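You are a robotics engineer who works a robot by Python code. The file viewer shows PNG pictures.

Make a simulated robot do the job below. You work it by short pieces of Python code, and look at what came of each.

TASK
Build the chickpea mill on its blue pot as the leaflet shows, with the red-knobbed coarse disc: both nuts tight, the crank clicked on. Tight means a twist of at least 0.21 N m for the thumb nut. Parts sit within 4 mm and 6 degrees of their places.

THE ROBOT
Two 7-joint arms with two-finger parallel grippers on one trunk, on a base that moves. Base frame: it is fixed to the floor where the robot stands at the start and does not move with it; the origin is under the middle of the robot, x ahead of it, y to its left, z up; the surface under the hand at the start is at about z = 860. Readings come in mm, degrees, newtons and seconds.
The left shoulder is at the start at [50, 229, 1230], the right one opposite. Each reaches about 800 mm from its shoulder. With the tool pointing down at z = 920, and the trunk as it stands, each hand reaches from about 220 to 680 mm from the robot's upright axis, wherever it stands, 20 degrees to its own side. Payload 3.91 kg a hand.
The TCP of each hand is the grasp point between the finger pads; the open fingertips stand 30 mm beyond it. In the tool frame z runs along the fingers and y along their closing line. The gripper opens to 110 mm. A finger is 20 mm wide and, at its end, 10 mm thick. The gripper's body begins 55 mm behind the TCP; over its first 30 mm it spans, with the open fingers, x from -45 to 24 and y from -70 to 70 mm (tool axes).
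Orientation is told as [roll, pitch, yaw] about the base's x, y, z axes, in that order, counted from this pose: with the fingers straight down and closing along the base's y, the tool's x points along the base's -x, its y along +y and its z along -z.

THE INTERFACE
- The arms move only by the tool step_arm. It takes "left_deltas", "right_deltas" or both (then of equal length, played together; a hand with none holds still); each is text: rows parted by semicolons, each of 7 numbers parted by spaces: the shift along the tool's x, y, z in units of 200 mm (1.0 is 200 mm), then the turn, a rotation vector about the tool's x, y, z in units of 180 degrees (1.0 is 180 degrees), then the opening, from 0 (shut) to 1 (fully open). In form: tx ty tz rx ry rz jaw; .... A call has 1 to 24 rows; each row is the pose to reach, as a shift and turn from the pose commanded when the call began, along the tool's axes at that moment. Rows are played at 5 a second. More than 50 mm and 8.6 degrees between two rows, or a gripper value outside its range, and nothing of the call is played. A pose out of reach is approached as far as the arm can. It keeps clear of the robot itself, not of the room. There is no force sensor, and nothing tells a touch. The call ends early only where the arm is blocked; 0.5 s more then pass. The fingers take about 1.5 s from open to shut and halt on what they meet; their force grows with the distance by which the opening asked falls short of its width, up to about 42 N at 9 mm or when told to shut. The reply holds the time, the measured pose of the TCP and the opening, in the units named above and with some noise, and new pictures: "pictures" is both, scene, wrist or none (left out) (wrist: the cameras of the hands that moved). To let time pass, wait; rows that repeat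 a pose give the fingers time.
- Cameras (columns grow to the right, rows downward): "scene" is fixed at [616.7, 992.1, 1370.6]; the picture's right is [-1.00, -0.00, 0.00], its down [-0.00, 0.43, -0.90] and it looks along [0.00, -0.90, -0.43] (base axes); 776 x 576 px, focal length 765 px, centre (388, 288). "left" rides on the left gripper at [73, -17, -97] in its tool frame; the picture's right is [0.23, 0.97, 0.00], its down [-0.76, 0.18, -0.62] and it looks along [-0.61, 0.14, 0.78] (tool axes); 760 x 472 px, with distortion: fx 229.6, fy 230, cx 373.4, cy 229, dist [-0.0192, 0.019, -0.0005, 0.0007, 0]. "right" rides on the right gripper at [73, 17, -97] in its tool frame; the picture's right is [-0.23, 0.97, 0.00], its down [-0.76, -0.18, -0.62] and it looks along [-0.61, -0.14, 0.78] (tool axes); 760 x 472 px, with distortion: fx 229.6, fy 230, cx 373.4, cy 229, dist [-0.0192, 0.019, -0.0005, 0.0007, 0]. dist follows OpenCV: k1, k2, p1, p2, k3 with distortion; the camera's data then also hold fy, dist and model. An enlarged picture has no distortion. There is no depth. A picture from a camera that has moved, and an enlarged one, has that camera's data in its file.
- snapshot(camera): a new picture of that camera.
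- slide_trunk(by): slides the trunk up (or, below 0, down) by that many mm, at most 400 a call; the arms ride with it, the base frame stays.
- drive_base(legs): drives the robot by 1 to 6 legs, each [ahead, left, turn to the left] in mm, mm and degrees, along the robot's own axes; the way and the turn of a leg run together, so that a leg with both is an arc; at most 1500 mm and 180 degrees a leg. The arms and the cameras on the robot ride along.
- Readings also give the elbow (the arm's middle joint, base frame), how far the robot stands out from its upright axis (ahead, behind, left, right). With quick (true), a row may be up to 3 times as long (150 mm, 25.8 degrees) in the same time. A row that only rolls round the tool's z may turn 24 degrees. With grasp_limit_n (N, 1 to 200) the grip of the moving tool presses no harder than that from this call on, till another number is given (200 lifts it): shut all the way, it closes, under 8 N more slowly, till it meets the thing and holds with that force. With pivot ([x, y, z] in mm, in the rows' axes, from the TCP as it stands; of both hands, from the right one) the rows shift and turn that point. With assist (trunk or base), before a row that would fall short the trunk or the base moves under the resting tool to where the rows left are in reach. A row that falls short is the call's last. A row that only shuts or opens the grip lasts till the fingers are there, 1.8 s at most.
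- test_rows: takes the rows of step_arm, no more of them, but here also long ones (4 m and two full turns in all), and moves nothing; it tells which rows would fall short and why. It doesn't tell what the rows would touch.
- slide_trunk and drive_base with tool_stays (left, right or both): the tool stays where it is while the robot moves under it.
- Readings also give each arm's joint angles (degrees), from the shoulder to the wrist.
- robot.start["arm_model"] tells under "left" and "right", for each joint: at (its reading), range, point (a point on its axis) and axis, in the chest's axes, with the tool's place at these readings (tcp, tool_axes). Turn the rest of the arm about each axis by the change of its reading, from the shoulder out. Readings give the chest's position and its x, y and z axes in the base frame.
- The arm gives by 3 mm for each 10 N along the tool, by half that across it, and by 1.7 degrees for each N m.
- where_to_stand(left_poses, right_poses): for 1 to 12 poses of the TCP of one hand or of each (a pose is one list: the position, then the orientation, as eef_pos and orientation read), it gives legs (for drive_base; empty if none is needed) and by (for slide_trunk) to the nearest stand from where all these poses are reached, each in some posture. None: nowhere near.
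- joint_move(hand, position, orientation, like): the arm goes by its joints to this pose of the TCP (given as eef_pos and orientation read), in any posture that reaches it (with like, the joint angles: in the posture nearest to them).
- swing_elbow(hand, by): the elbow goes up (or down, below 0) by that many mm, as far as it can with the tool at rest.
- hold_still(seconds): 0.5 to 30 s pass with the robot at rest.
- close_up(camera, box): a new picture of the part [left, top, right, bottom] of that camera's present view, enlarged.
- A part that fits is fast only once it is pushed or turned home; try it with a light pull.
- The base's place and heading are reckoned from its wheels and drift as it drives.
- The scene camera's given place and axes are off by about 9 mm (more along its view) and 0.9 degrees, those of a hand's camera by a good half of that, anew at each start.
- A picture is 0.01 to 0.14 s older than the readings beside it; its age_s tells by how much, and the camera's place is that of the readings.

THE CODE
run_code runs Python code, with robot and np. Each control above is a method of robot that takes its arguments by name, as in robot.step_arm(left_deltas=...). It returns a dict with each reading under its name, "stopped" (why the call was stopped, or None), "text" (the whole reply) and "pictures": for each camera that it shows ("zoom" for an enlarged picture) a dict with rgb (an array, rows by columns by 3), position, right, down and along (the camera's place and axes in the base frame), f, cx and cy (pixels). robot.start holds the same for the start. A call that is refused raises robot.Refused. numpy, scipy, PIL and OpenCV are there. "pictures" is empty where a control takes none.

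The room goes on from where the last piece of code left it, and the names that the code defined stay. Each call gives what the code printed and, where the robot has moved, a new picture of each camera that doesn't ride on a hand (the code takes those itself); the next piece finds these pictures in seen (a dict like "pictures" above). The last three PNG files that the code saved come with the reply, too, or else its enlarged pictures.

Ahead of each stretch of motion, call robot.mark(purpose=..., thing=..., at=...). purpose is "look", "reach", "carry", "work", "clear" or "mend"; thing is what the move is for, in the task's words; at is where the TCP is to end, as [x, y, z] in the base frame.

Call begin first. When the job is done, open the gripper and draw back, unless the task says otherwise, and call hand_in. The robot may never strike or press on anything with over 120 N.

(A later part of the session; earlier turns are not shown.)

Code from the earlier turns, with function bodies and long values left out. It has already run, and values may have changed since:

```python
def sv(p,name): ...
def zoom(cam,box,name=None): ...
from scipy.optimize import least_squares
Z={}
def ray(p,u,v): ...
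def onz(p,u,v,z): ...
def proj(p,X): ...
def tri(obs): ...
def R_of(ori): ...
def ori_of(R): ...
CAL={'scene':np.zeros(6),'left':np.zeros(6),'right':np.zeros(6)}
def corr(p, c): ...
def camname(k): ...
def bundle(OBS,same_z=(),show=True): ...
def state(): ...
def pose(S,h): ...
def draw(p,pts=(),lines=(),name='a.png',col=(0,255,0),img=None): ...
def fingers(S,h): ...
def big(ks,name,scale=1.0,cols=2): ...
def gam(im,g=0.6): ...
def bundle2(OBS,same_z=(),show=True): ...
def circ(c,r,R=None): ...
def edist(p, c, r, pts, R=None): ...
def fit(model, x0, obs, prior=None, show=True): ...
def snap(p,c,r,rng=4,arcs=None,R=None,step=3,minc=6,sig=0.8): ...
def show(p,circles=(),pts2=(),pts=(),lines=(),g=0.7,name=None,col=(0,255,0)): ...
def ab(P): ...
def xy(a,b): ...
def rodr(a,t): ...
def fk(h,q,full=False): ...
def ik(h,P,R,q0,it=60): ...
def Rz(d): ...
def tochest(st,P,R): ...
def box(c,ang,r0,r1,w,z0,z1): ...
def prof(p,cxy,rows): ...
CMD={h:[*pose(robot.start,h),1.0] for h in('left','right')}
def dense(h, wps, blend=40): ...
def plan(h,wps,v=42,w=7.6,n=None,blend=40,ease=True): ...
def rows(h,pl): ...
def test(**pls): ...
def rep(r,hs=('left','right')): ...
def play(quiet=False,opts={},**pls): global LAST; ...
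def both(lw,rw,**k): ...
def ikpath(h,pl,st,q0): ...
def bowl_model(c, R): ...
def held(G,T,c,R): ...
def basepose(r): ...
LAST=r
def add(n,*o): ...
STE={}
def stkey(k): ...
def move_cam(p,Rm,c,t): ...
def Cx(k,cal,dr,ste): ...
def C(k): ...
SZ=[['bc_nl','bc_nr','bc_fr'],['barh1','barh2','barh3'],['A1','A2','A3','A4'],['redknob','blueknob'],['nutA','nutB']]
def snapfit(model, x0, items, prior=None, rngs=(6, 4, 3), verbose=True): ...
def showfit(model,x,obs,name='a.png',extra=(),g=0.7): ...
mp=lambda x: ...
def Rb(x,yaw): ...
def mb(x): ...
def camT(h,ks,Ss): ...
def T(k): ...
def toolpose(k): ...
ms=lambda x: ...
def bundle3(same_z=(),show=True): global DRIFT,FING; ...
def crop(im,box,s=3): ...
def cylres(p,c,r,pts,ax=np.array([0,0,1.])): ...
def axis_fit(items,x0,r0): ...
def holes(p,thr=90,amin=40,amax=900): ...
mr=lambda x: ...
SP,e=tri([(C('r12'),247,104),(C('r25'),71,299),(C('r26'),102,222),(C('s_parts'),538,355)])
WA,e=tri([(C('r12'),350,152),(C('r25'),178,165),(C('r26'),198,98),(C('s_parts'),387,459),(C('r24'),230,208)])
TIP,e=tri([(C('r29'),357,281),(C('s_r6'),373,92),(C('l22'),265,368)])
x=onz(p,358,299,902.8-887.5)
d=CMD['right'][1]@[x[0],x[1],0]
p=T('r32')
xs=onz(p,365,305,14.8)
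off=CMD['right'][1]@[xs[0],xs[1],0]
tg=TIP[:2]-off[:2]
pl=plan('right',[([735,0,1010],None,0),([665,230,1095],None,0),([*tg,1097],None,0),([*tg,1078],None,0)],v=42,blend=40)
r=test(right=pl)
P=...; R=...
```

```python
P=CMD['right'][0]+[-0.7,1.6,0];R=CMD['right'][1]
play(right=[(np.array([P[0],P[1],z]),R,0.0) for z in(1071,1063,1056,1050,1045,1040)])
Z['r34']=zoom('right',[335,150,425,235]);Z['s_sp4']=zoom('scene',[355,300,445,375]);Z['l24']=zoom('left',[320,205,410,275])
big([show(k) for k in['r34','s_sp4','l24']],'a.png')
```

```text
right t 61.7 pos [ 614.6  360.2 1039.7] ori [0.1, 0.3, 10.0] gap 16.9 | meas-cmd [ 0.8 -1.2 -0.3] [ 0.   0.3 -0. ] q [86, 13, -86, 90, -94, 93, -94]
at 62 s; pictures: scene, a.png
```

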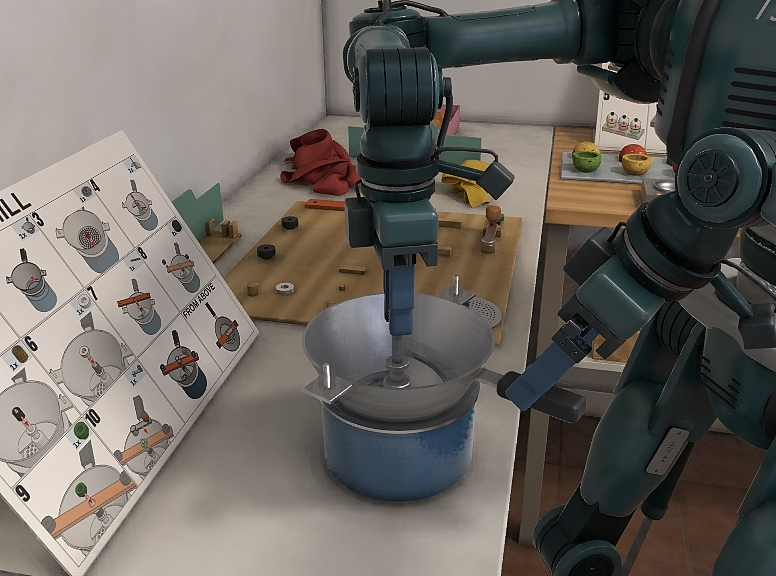

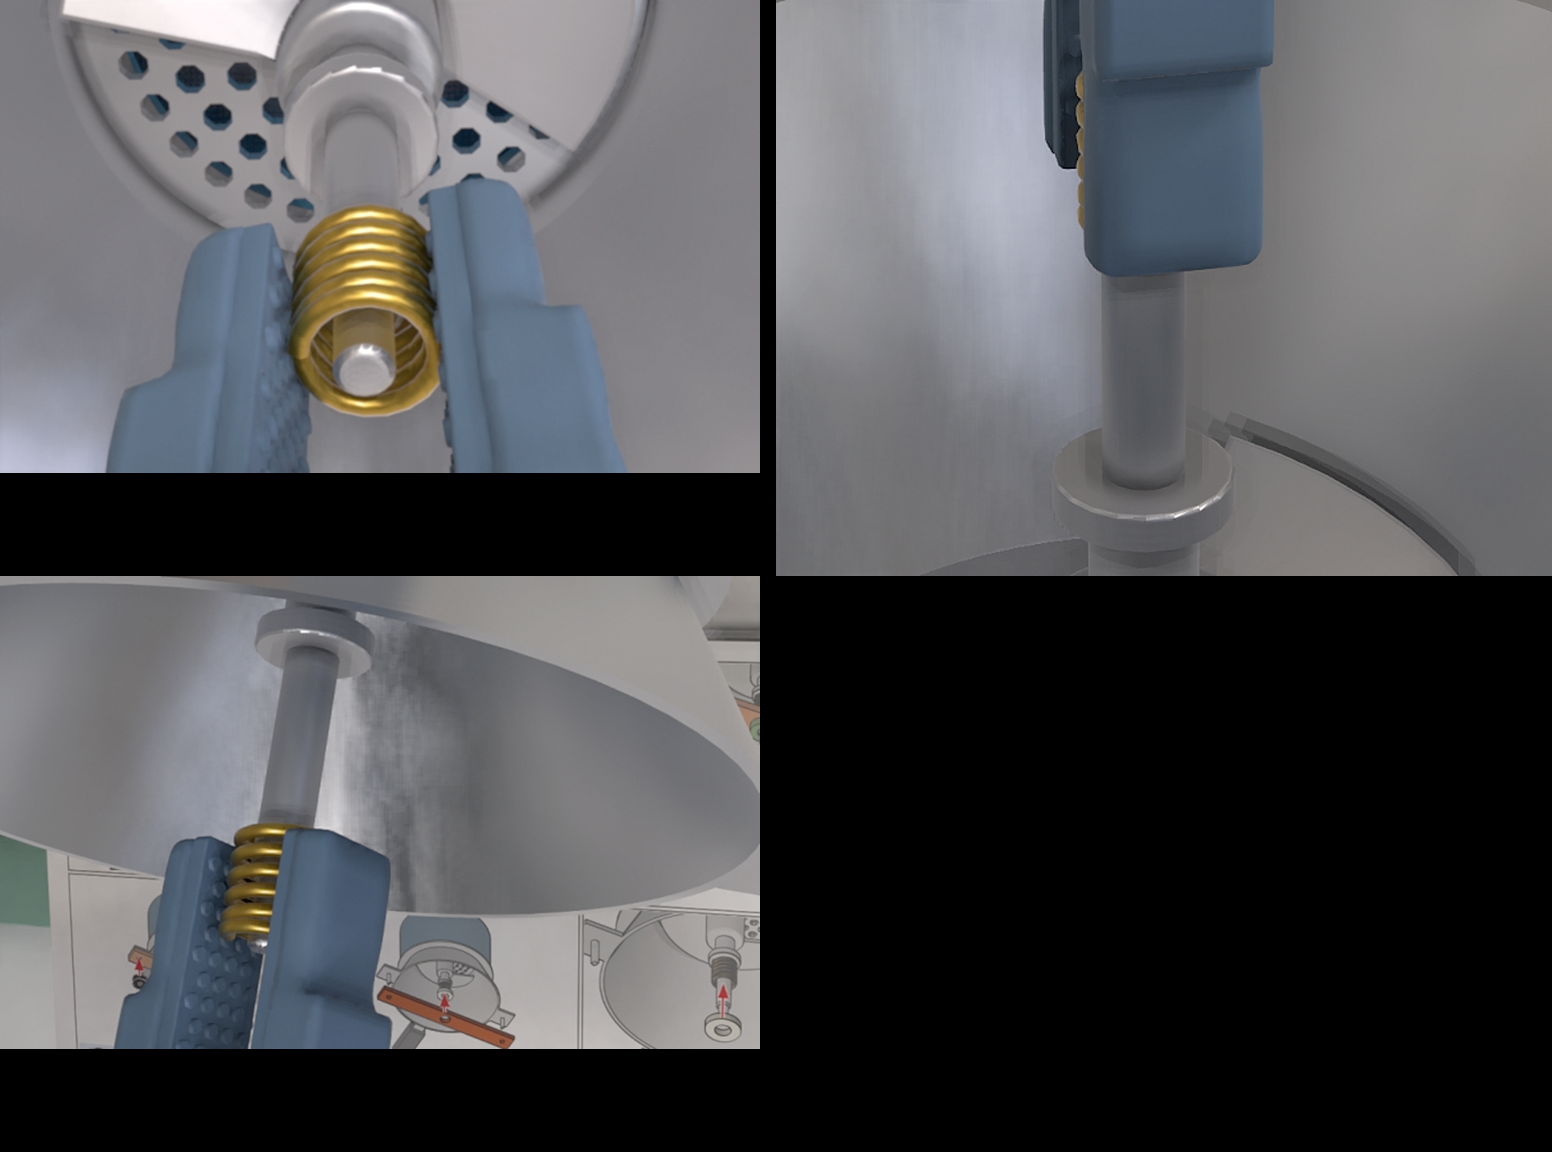

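```python
P=CMD['right'][0]+[0,-0.3,0];R=CMD['right'][1]
play(right=[(np.array([P[0],P[1],z]),R,0.0) for z in(1029,1016,1008,1004.3)]+[(np.array([P[0],P[1],1004.3]),R,0.27)])
robot.mark(purpose='clear',thing='spring',at=[P[0],P[1],1080])
pl=plan('right',[([P[0],P[1],1085],None,0.3,14),([690,190,1065],None,0.36),([WA[0],WA[1],965],None,0.38),([WA[0],WA[1],900],None,0.36)],v=42,blend=40)
r=test(right=pl)
if 'every row' in r['text']:
    robot.mark(purpose='reach',thing='white washer',at=[WA[0],WA[1],899])
    play(right=pl)
    Z['r35']=zoom('right',[315,150,445,250]);Z['s_w']=zoom('scene',[245,255,325,315]);Z['s_sp5']=zoom('scene',[345,295,455,390])
    cs=[([WA[0],WA[1],867.3],13),(WA,13)]
    big([show(k,cs,lines=fingers(LAST,'right')) for k in['r35','s_w']]+[show('s_sp5')],'a.png')
```

```text
right t 63.0 pos [ 613.5  360.5 1002.7] ori [0.1, 0.2, 10.0] gap 29.9 | meas-cmd [-0.3 -0.6 -1.6] [ 0.1  0.2 -0. ] q [83, 13, -88, 89, -97, 90, -95]
every row is in reach
right t 66.6 pos [774.6   6.9 901.1] ori [0.1, 0.0, 10.2] gap 39.7 | meas-cmd [0.7 0.5 1.1] [0.1 0.  0.2] q [70, 60, -88, 85, -98, 74, -145]
at 67 s; pictures: scene, a.png
```

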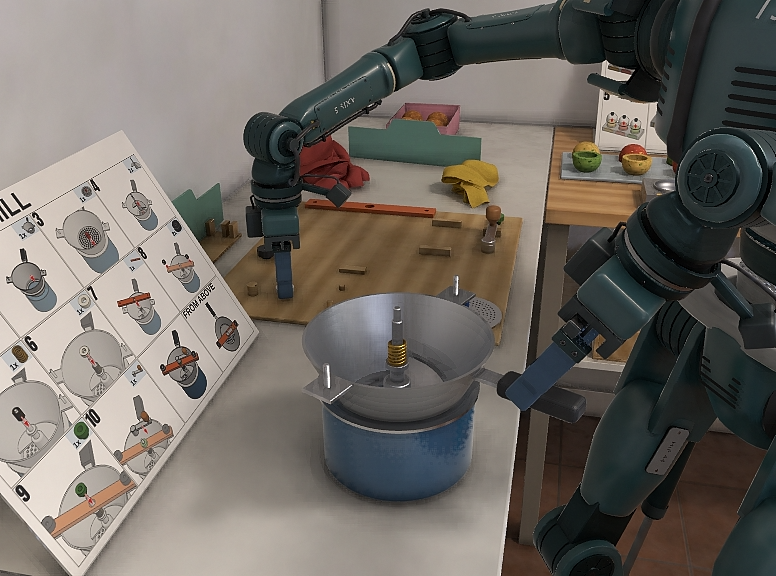

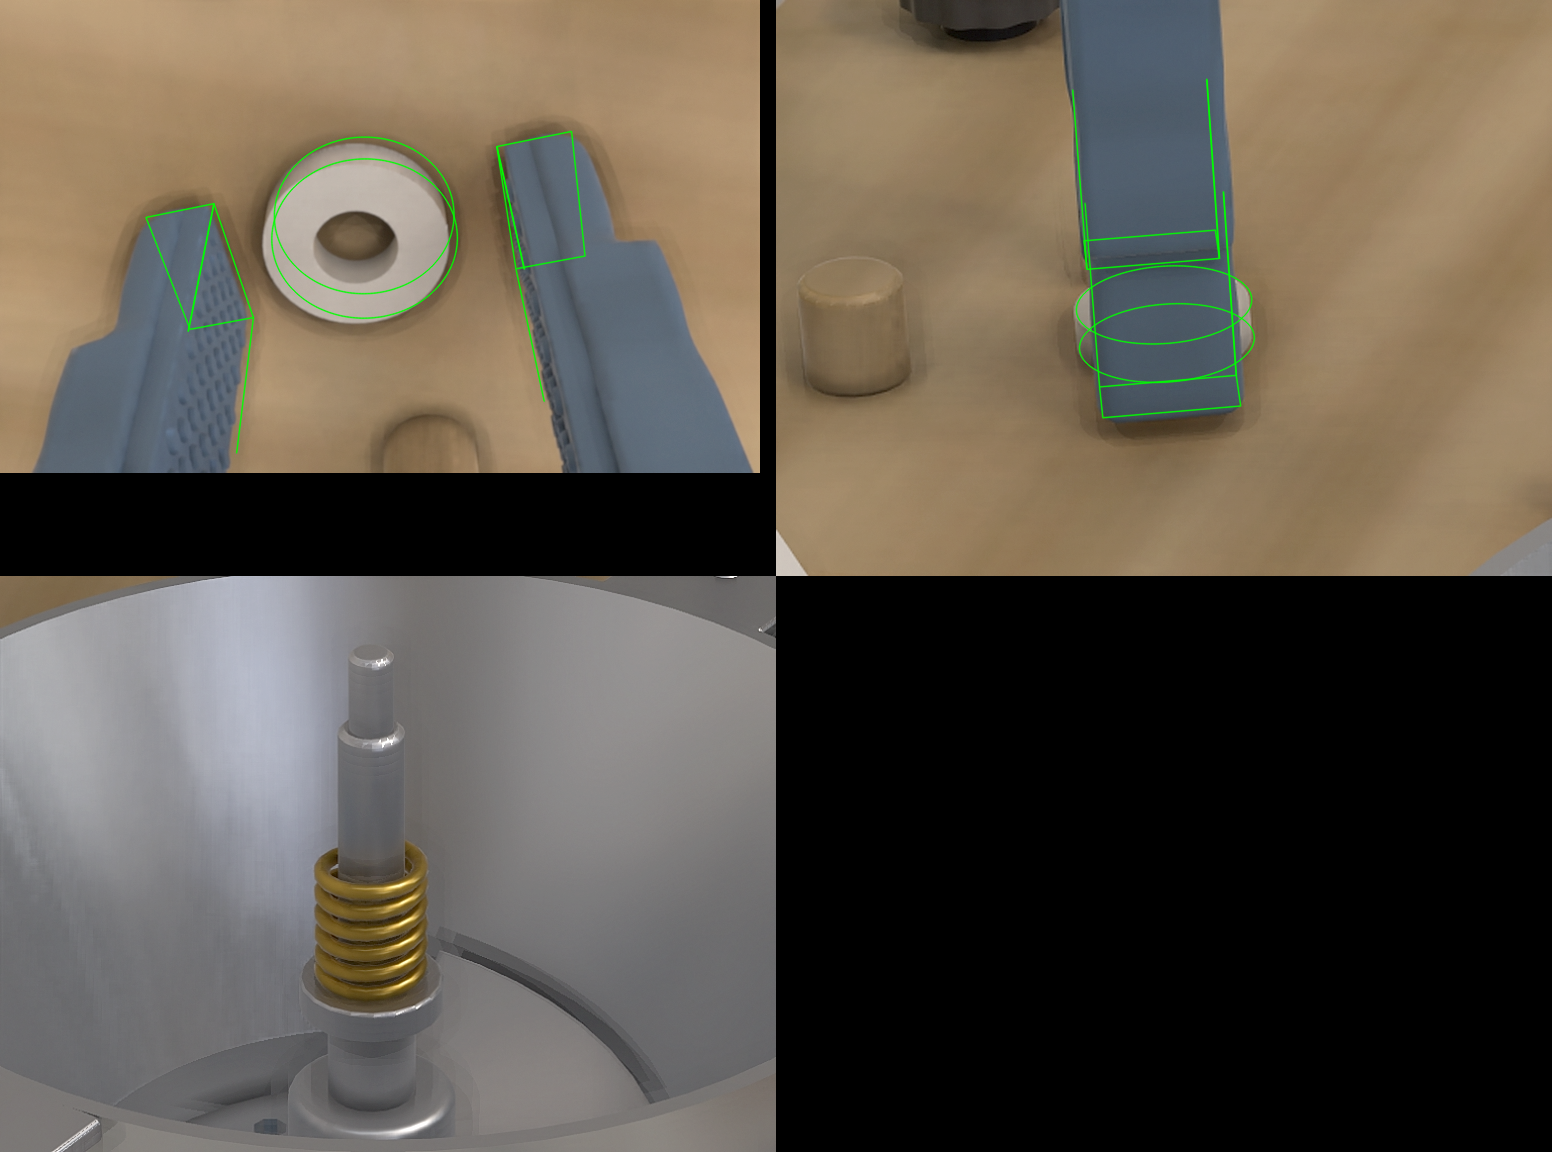

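```python
p=T('r35');x0=onz(p,356,245,26)
pts=snap(p,x0,13,rng=5,arcs=[(70,290)],step=4)
xw=fit(lambda x:{'d':(x[:3],13.0)},x0,[(p,'d',pts)]);print('rim pts',len(pts))
ps=C('s_parts');print('scene radius',fit(lambda x:{'d':([x[0],x[1],873.7],x[2])},[774,6,13],[(ps,'d',snap(ps,WA,13,rng=4,arcs=[(170,10)]))]))
d=CMD['right'][1]@[xw[0],xw[1],0];print(d)
P=CMD['right'][0]+d+[0,0,-(xw[2]+6.4-31.2)];R=CMD['right'][1];print(P)
if abs(P[2]-899)<1.6:
    play(right=[(P,R,0.3),(P,R,0.0),(P,R,0.0)])
    Z['r36']=zoom('right',[335,165,425,240])
    robot.mark(purpose='carry',thing='white washer',at=[TIP[0],TIP[1],1022])
    if 22<LAST['right_finger_gap']<28:
        play(right=[(P+[0,0,z],R,0.0) for z in(3,12,28,40)])
        Z['r37']=zoom('right',[335,165,425,240]);Z['s_w2']=zoom('scene',[245,235,325,305])
        big([show('r36'),show('r37'),show('s_w2')],'a.png')
```

```text
[1.1, -1.7, 25.7] rms 0.61
rim pts 28
[774.3, 6.5, 13.1] rms 0.27
scene radius [774.3   6.5  13.1]
[-0.8 -1.9  0. ]
[773.2   4.6 899.1]
right t 67.9 pos [774.4   4.7 899.6] ori [0.1, 0.0, 10.2] gap 24.2 | meas-cmd [1.2 0.1 0.5] [0.1 0.  0.2] q [70, 60, -88, 85, -98, 74, -145]
right t 69.1 pos [773.6   3.4 939.4] ori [0.1, -0.1, 10.2] gap 24.2 | meas-cmd [ 0.4 -1.2  0.3] [ 0.1 -0.1  0.2] q [74, 62, -86, 88, -97, 79, -145]
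at 69 s; pictures: scene, a.png
```

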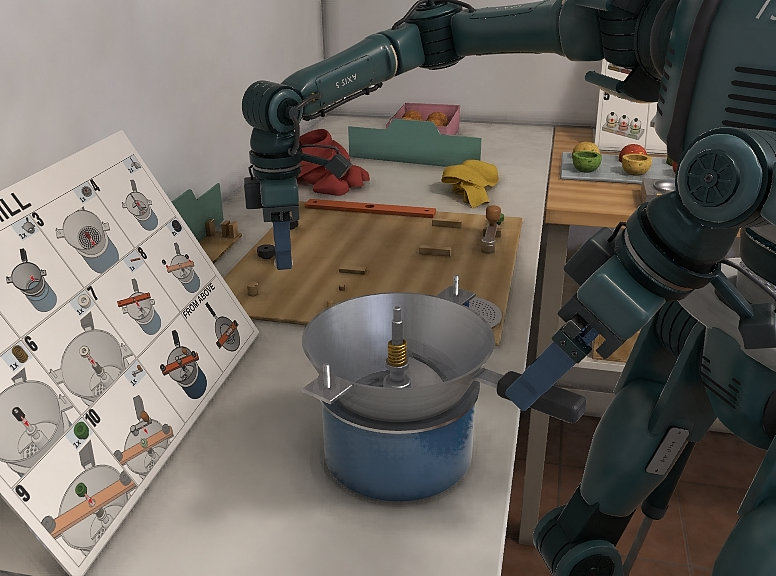

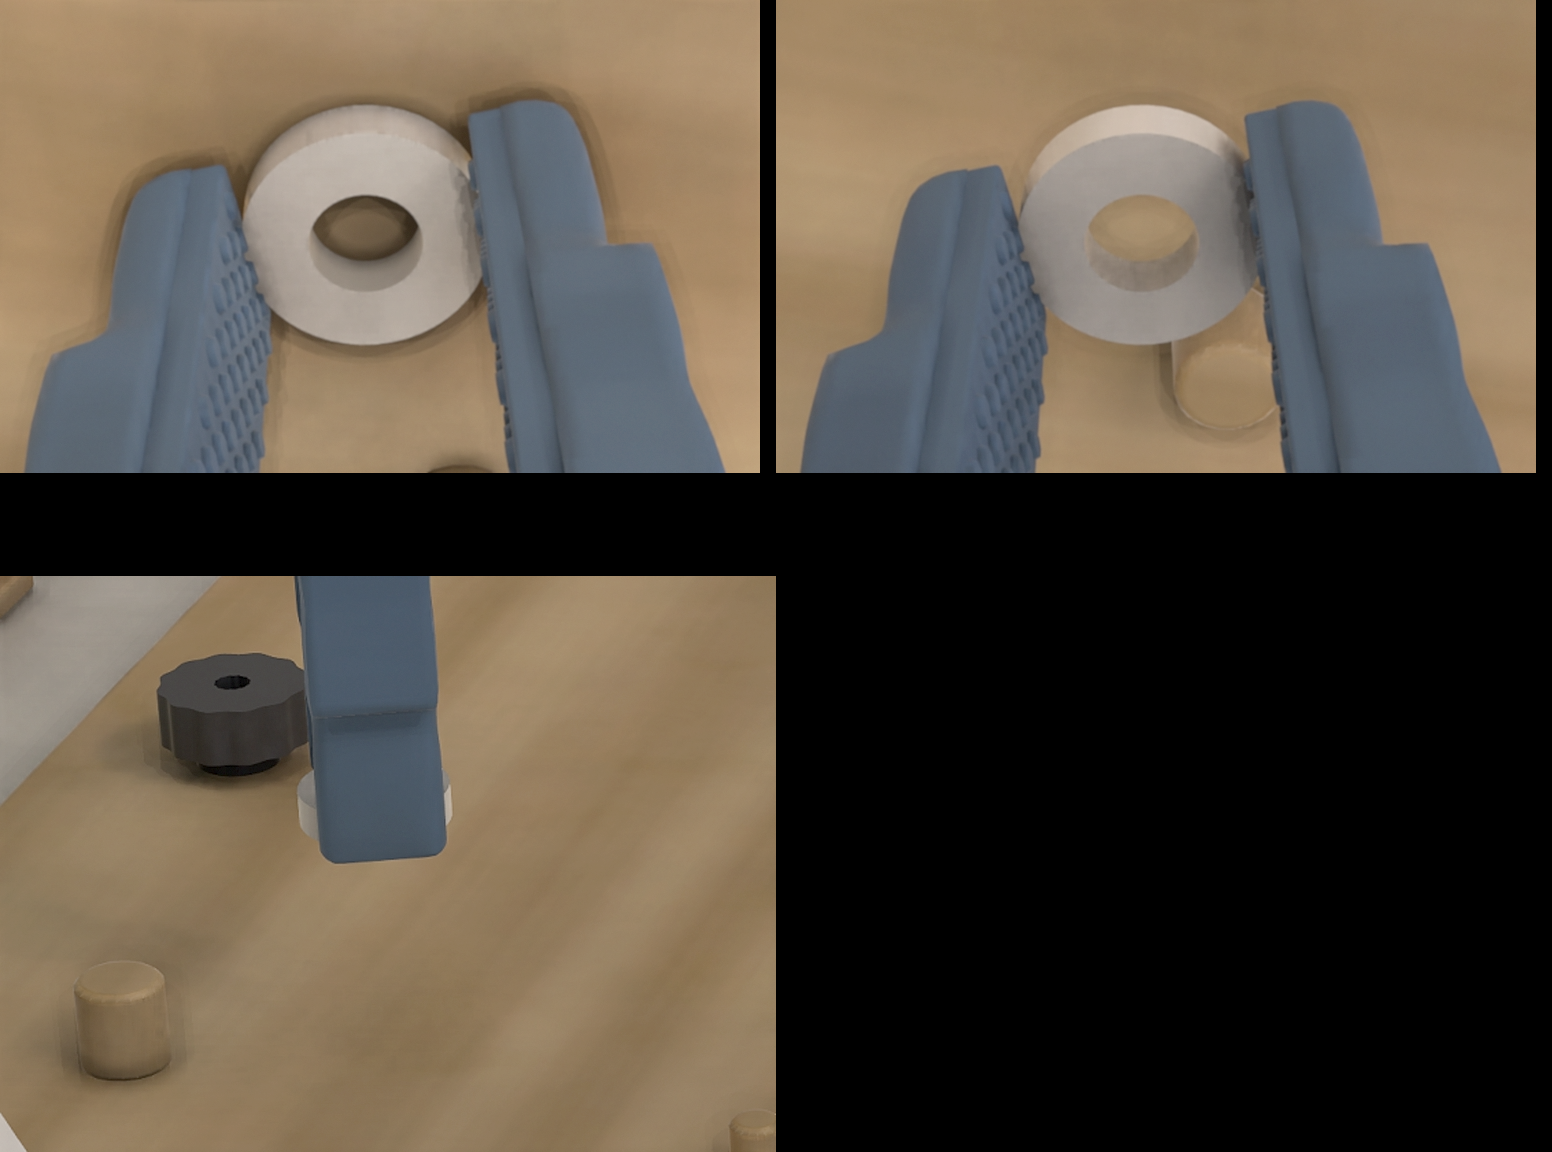

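```python
p=T('r37');xw=onz(p,366,243,25.0);print(xw)
AXC=np.array([613.8,361.1])+(R_of([0,0,10])@[xs[0],xs[1],0])[:2];print('axis in commanded terms',AXC)
tg=AXC-(CMD['right'][1]@[xw[0],xw[1],0])[:2]
pl=plan('right',[([765,30,1010],None,0),([670,235,1090],None,0),([*tg,1090],None,0),([*tg,1066],None,0)],v=42,blend=35)
r=test(right=pl)
if 'every row' in r['text']:
    play(right=pl)
    Z['r38']=zoom('right',[345,160,415,225]);Z['s_w3']=zoom('scene',[365,280,435,335]);Z['l25']=zoom('left',[335,240,395,285])
    big([show(k) for k in['r38','s_w3','l25']],'a.png')
```

```text
[ 0.1  0.1 25. ]
axis in commanded terms [614.5 360.9]
every row is in reach
right t 72.2 pos [ 616.7  361.3 1065.5] ori [0.1, 0.0, 10.2] gap 24.2 | meas-cmd [ 2.1  0.5 -0.5] [0.1 0.  0.2] q [88, 13, -84, 89, -92, 96, -95]
at 72 s; pictures: scene, a.png
```

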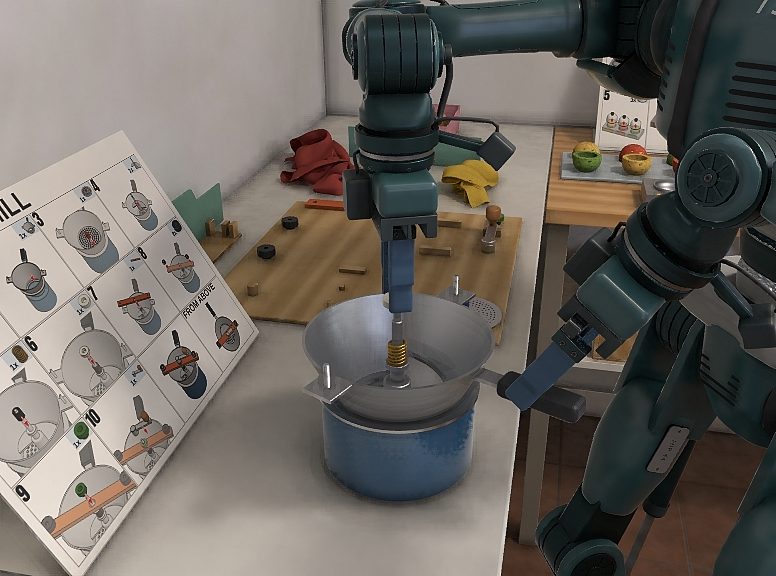

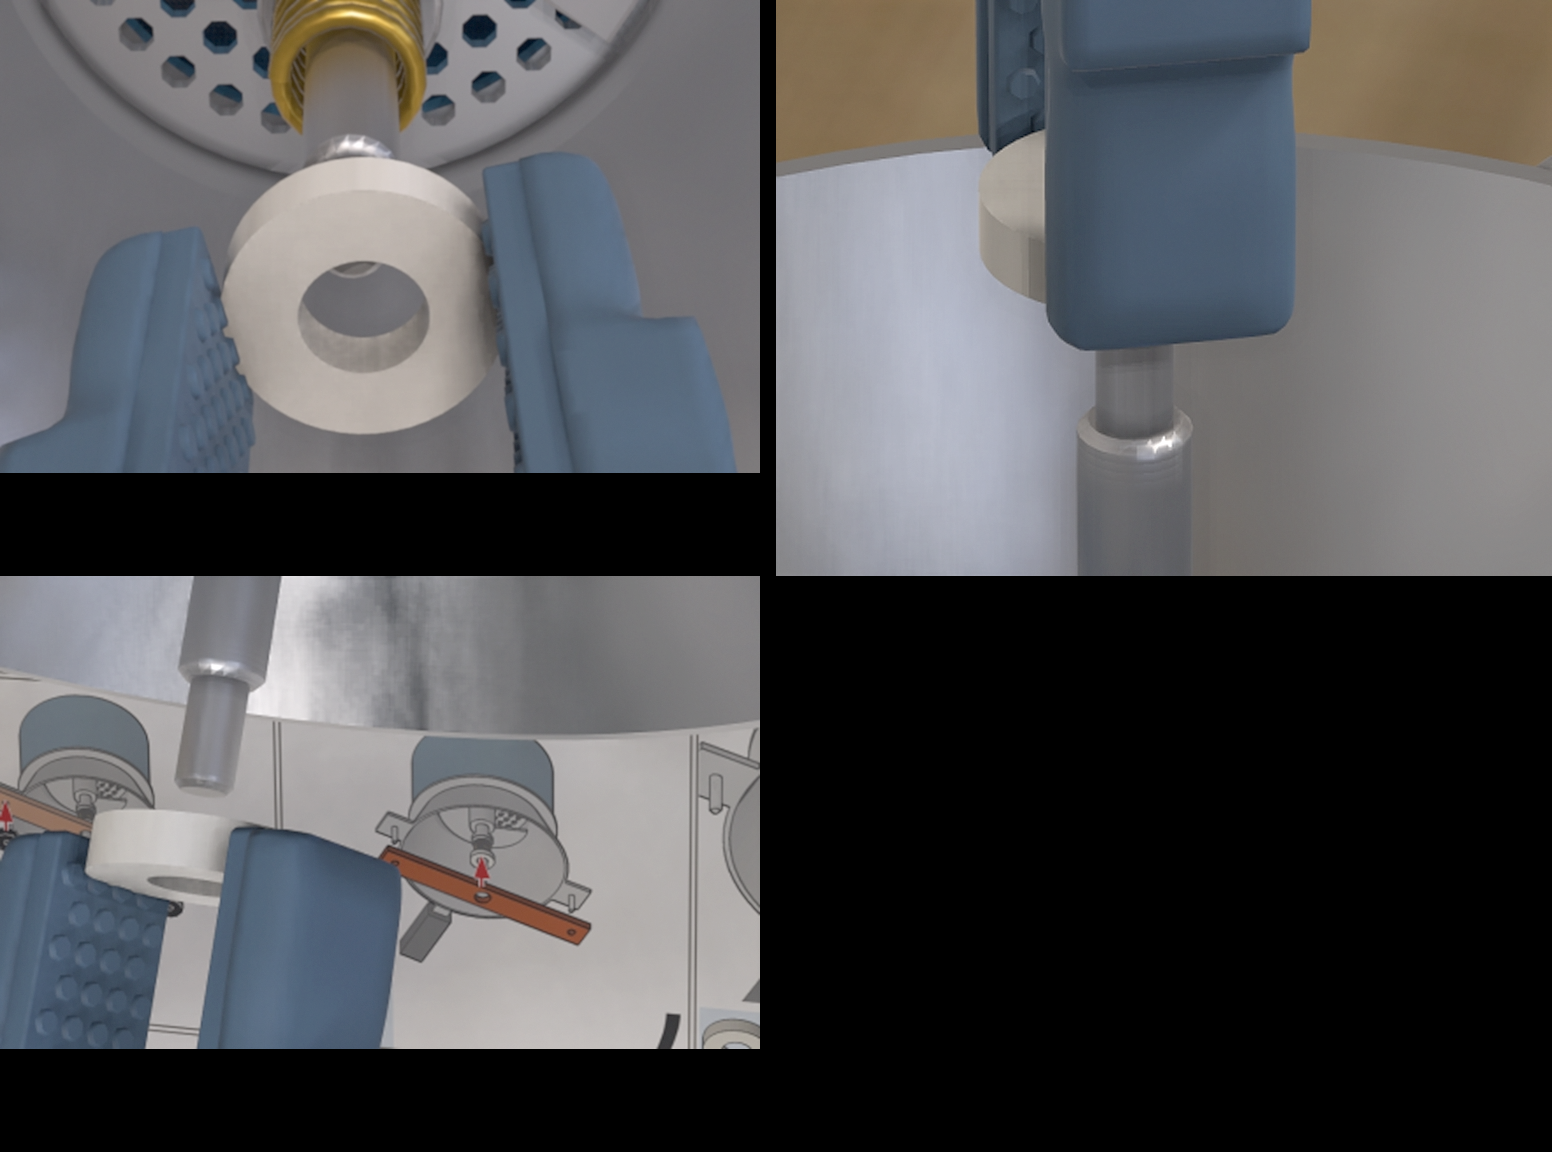

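```python
def axis_r(items,x0,r):
    s=least_squares(lambda x:np.concatenate([cylres(p,[x[0],x[1],0],rr,pts) for (p,pts),rr in zip(items,r)]),x0);return s.x,np.round(s.fun,2).tolist()
sh=axis_fit([(C('s_w3'),[(301,500),(415,500)]),(C('l25'),[(186,50),(273,55)])],[615,360],5.2);print('shaft',sh)
print('washer',axis_r([(C('s_w3'),[(204,215)]),(C('l25'),[(88,270)])],[615,360],[13.1,13.1]))
p=T('r38');print('hand cam: washer',onz(p,364,317,25),'shaft sides',[np.round(cylres(p,[0,y,0],5.15,[(304,115),(398,110)]),2).tolist() for y in(-1.5,-1,-0.5,0)])
print('tip far edge',onz(p,352,278,1066-1027),'spring top',onz(p,348,72,1066-990))
```

```text
shaft (array([615.9, 359.4,   5.1]), array([-0., -0.,  0.,  0.]))
washer (array([616.4, 360.3]), [0.0, -0.0])
hand cam: washer [ 0.1  0.1 25. ] shaft sides [[-0.62, 0.72], [-0.14, 0.22], [0.34, -0.27], [0.82, -0.77]]
tip far edge [-3.9 -1.8 39. ] spring top [ 1.  -0.9 76. ]
at 72 s; pictures: none, as the robot has not moved
```

```python
P=CMD['right'][0]+[-0.5,-0.9,0];R=CMD['right'][1]
play(right=[(np.array([P[0],P[1],z]),R,0.0) for z in(1063,1057,1051,1047,1043,1037,1030,1025,1022.8)])
Z['r39']=zoom('right',[335,160,425,250]);Z['s_w4']=zoom('scene',[360,310,440,380]);Z['l26']=zoom('left',[335,215,405,275])
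big([show(k) for k in['r39','s_w4','l26']],'a.png')
```

```text
right t 74.2 pos [ 615.2  360.1 1023.7] ori [0.1, 0.0, 10.2] gap 24.2 | meas-cmd [1.1 0.2 0.9] [0.1 0.  0.2] q [84, 14, -87, 90, -96, 92, -95]
at 74 s; pictures: scene, a.png
```

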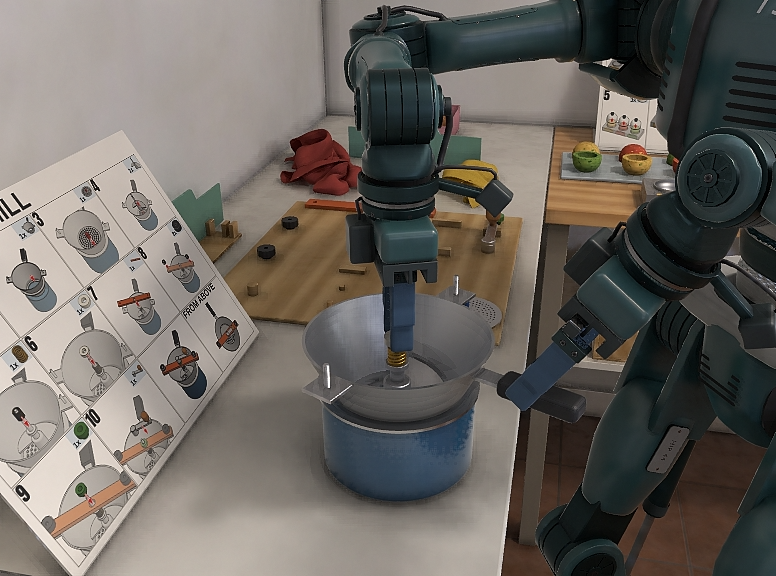

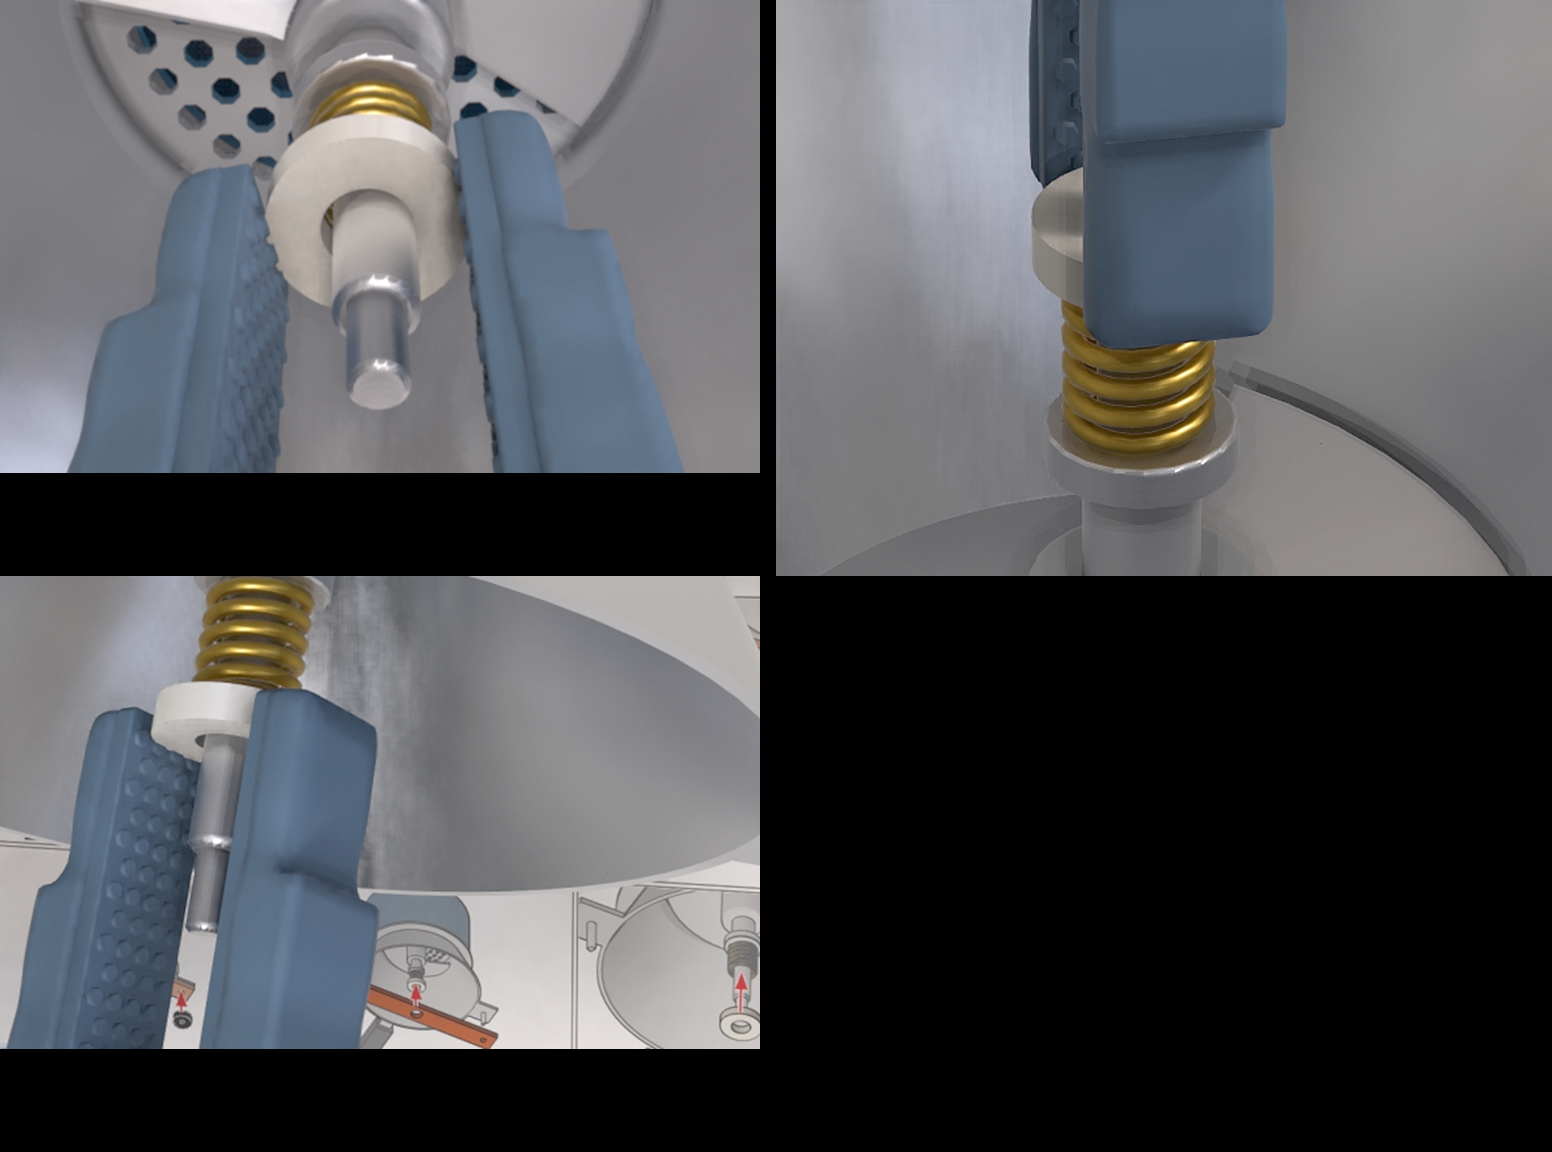

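```python
P=CMD['right'][0]+[0,0.3,-1.2];R=CMD['right'][1]
play(right=[(P,R,0.0),(P,R,0.34)],quiet=True)
robot.mark(purpose='clear',thing='white washer',at=[P[0],P[1],1085])
play(right=plan('right',[([P[0],P[1],1085],None,0.42)],v=38))
Z['r40full']=robot.snapshot(camera='right')['pictures']['right']
u=np.array([np.cos(np.radians(54.4)),np.sin(np.radians(54.4)),0])
SN=np.array([615,359.5,1022])+103.7*u;SF=np.array([615,359.5,1022])-103.7*u
def zat(cam,X,hw,key,full=None):
    p=robot.snapshot(camera=cam)['pictures'][cam];p=corr(p,CAL[cam]);u0,v0=proj(p,X)[0];H,W=p['rgb'].shape[:2];hh=hw*H/W
    u0=np.clip(u0,hw,W-hw);v0=np.clip(v0,hh,H-hh)
    Z[key]=zoom(cam,[int(round(u0-hw)),int(round(v0-hh)),int(round(u0+hw)),int(round(v0+hh))]);return key
ks=[zat('scene',SN-[0,0,10],40,'s_sn'),zat('scene',SF-[0,0,10],40,'s_sf'),zat('right',SN-[0,0,10],50,'r_sn'),zat('right',SF-[0,0,10],60,'r_sf'),zat('left',SN-[0,0,10],35,'l_sn'),zat('right',TIP-[0,0,10],45,'r_tp')]
big([show(k,pts=[SN,SF,TIP]) for k in ks[:4]],'a.png');big([show(k,pts=[SN,SF,TIP]) for k in ks[4:]]+[show(zat('scene',TIP-[0,0,25],55,'s_tp'),pts=[TIP]),show(zat('left',TIP-[0,0,20],45,'l_tp'),pts=[TIP])],'b.png')
```

```text
right t 76.3 pos [ 614.5  360.3 1083.4] ori [0.2, -0.1, 10.2] gap 46.1 | meas-cmd [ 0.4  0.1 -1.6] [ 0.2 -0.1  0.2] q [89, 13, -83, 90, -91, 97, -94]
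at 76 s; pictures: scene, a.png, b.png
```

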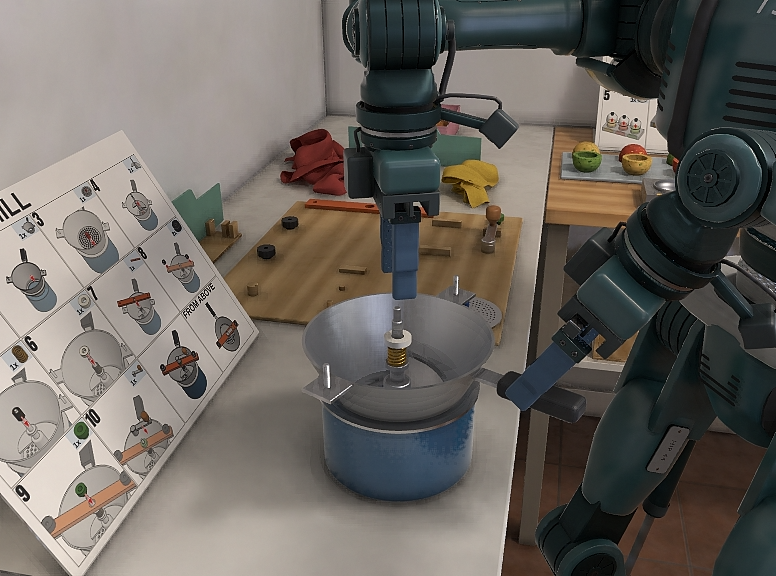

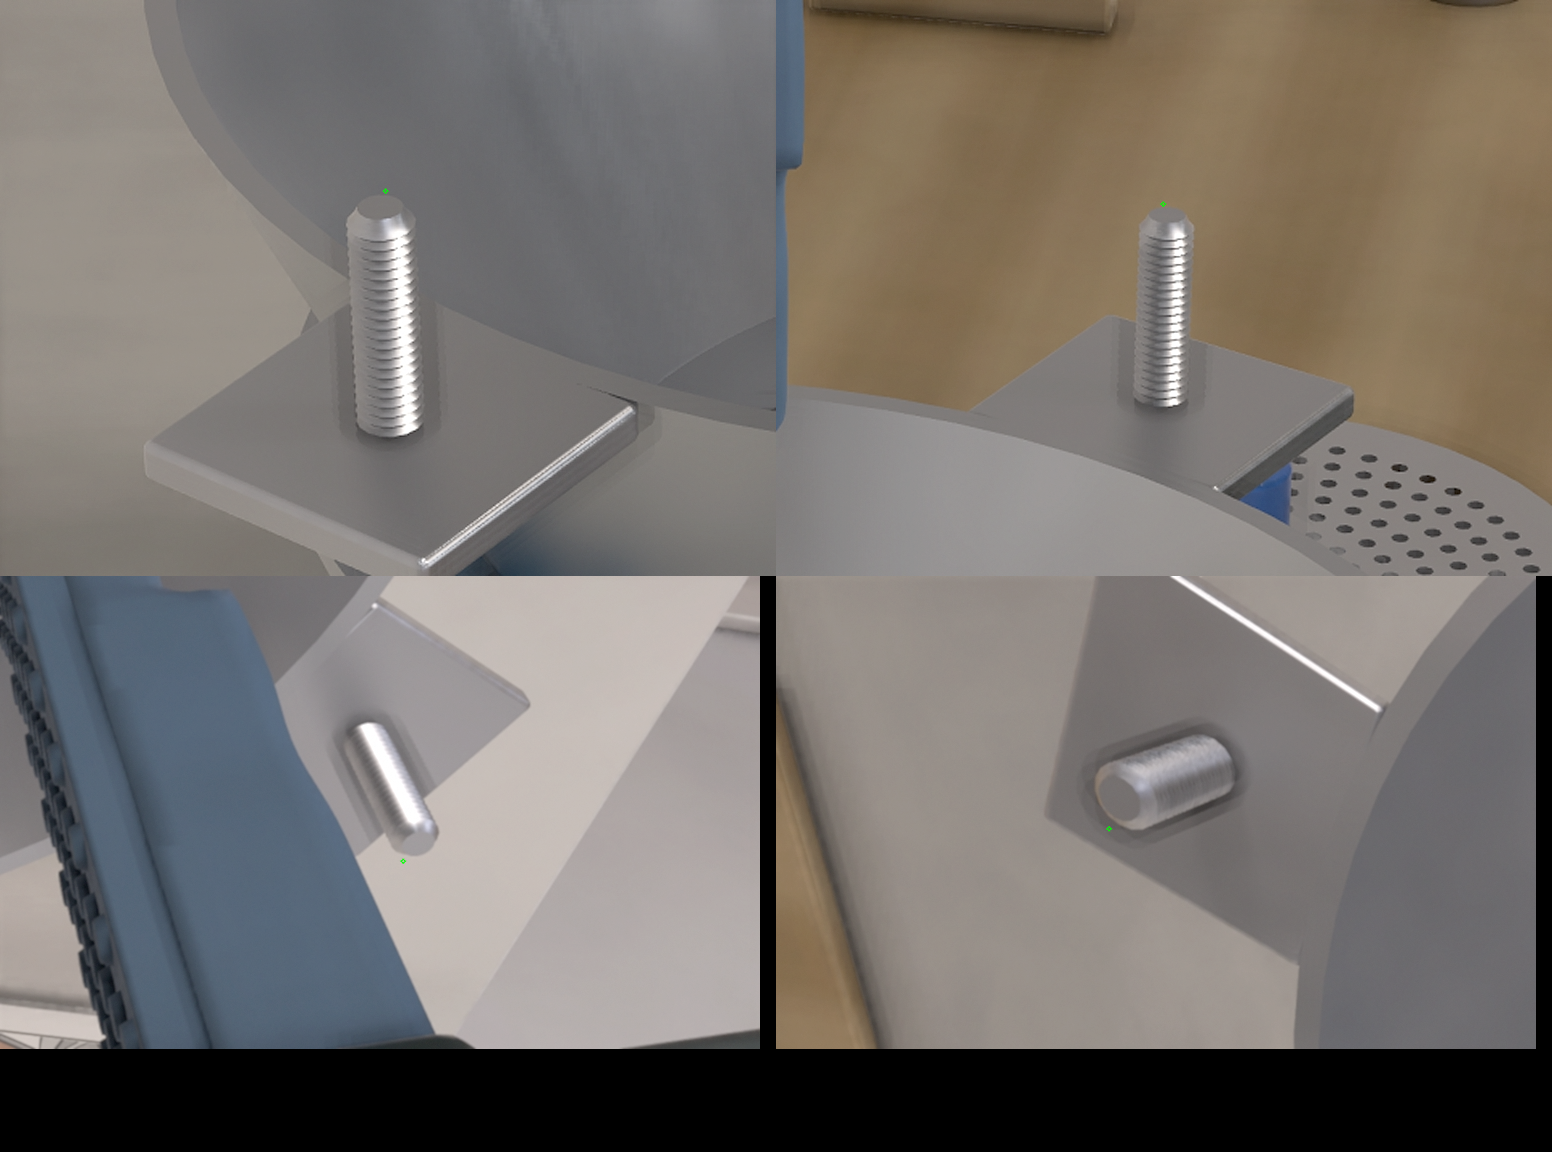

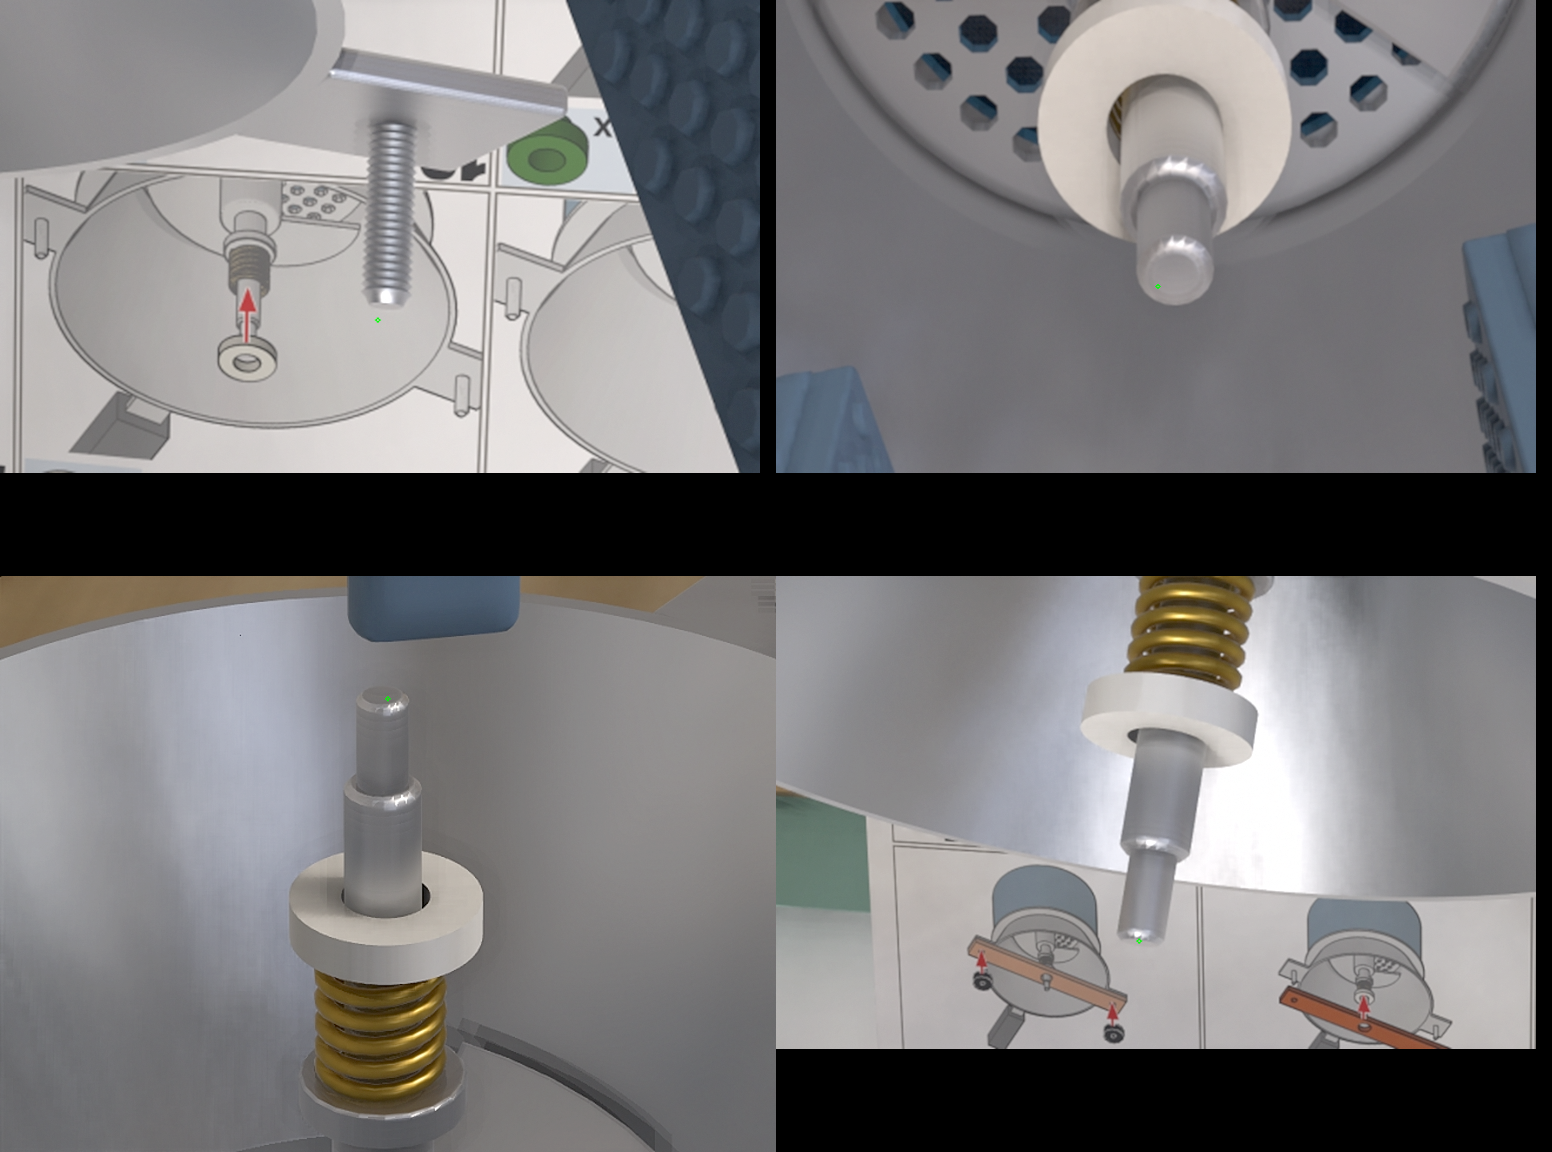

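```python
add('sn',('s_sn',380,207),('r_sn',417,263),('l_sn',386,305))
add('sf',('s_sf',391,216),('r_sf',343,221))
add('tip2',('r_tp',398,272),('s_tp',382,120),('l_tp',365,364))
add('snb',('s_sn',389,418),('l_sn',393,127));add('sfb',('s_sf',384,393),('r_sf',430,187))
X=bundle3(SZ+[['sn','sf'],['snb','sfb']],show=False)
for n in['sn','sf','snb','sfb','tip2','barh1','barh2','barh3','nutA','nutB','green','hub','bc_nl','washer']: print(n,X[n])
print({k:np.round(v,2).tolist() for k,v in STE.items()})
d=X['sn']-X['sf'];print(np.linalg.norm(d),np.degrees(np.arctan2(d[1],d[0])),(X['sn']+X['sf'])/2)
d=X['barh3']-X['barh1'];print(np.linalg.norm(d),np.degrees(np.arctan2(d[1],d[0])))
BY=np.degrees(np.arctan2(d[1],d[0]));BC=X['barh2']
pl=plan('right',[([640,150,1085],[0,0,3],0.45),([BC[0],BC[1],990],[0,0,BY],0.48),([BC[0],BC[1],902],None,0.46)],v=45,blend=50)
print(len(pl));r=test(right=pl)
if 'every row' in r['text']:
    robot.mark(purpose='reach',thing='orange bar',at=[BC[0],BC[1],899])
    play(right=pl)
    Z['r41']=zoom('right',[215,2,545,290]);Z['s_br']=zoom('scene',[295,165,445,235])
    B=box(BC,BY,-119,119,32,867.3,875.5)
    big([show(k,lines=B+fingers(LAST,'right')) for k in['r41','s_br']],'a.png')
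```

```text
finger [ 9.8  1.  29.9] drift [-0.53, -0.04, -0.19] cost 42.737565648730595 283
scene [-2.7, 3.31, 7.73, -1.16, -0.3, 0.25]
left [2.47, -2.06, 4.34, -0.21, -0.14, 0.22]
right [-3.06, -0.86, -9.16, -0.11, 0.11, -0.19]
sn [ 675.1  445.2 1020.7]
sf [ 553.7  276.  1020.7]
snb [675.2 445.1 998.9]
sfb [553.7 275.8 999. ]
tip2 [ 615.3  360.5 1028.5]
barh1 [ 558.6 -290.5  875.3]
barh2 [ 659.9 -313.6  875.3]
barh3 [ 761.3 -337.2  875.3]
nutA [ 817.3 -111.5  882.7]
nutB [ 794.6 -231.5  882.8]
green [ 439.6 -247.5  882. ]
hub [ 467.3 -130.5  887.3]
bc_nl [485.  151.1 866.4]
washer [773.9   6.4 873.6]
{('l', np.int64(117), np.int64(70), np.int64(406)): [-0.15, 0.01, 0.01, -0.0, 0.01, -0.03], ('l', np.int64(125), np.int64(170), np.int64(362)): [0.37, 0.19, 0.32, -0.0, -0.02, 0.01], ('l', np.int64(134), np.int64(163), np.int64(368)): [0.08, 0.03, 0.03, 0.01, 0.0, 0.0], ('l', np.int64(140), np.int64(-41), np.int64(343)): [0.02, -0.01, 0.04, 0.0, -0.0, -0.0], ('r', np.int64(103), np.int64(-96), np.int64(400)): [0.42, 0.17, 0.12, 0.01, -0.02, -0.0], ('r', np.int64(103), np.int64(-51), np.int64(398)): [-0.15, -0.5, 0.08, -0.03, 0.01, -0.01], ('r', np.int64(179), np.int64(122), np.int64(393)): [1.36, -0.57, 0.39, 0.0, -0.03, -0.02], ('r', np.int64(191), np.int64(12), np.int64(347)): [-0.1, 0.01, 0.11, 0.0, -0.0, 0.01], ('r', np.int64(194), np.int64(13), np.int64(400)): [-0.03, 0.09, 0.09, -0.01, 0.03, 0.03]}
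208.23856242094573 54.33238162965942 [ 614.4  360.6 1020.7]
208.07260638863045 -12.951779036906618
19
every row is in reach
right t 80.5 pos [ 660.7 -316.8  901.9] ori [0.2, 0.2, -13.1] gap 51.2 | meas-cmd [ 0.8 -3.2 -0.1] [ 0.2  0.1 -0.1] q [69, 98, -100, 80, -81, 60, -168]
at 81 s; pictures: scene, a.png
```

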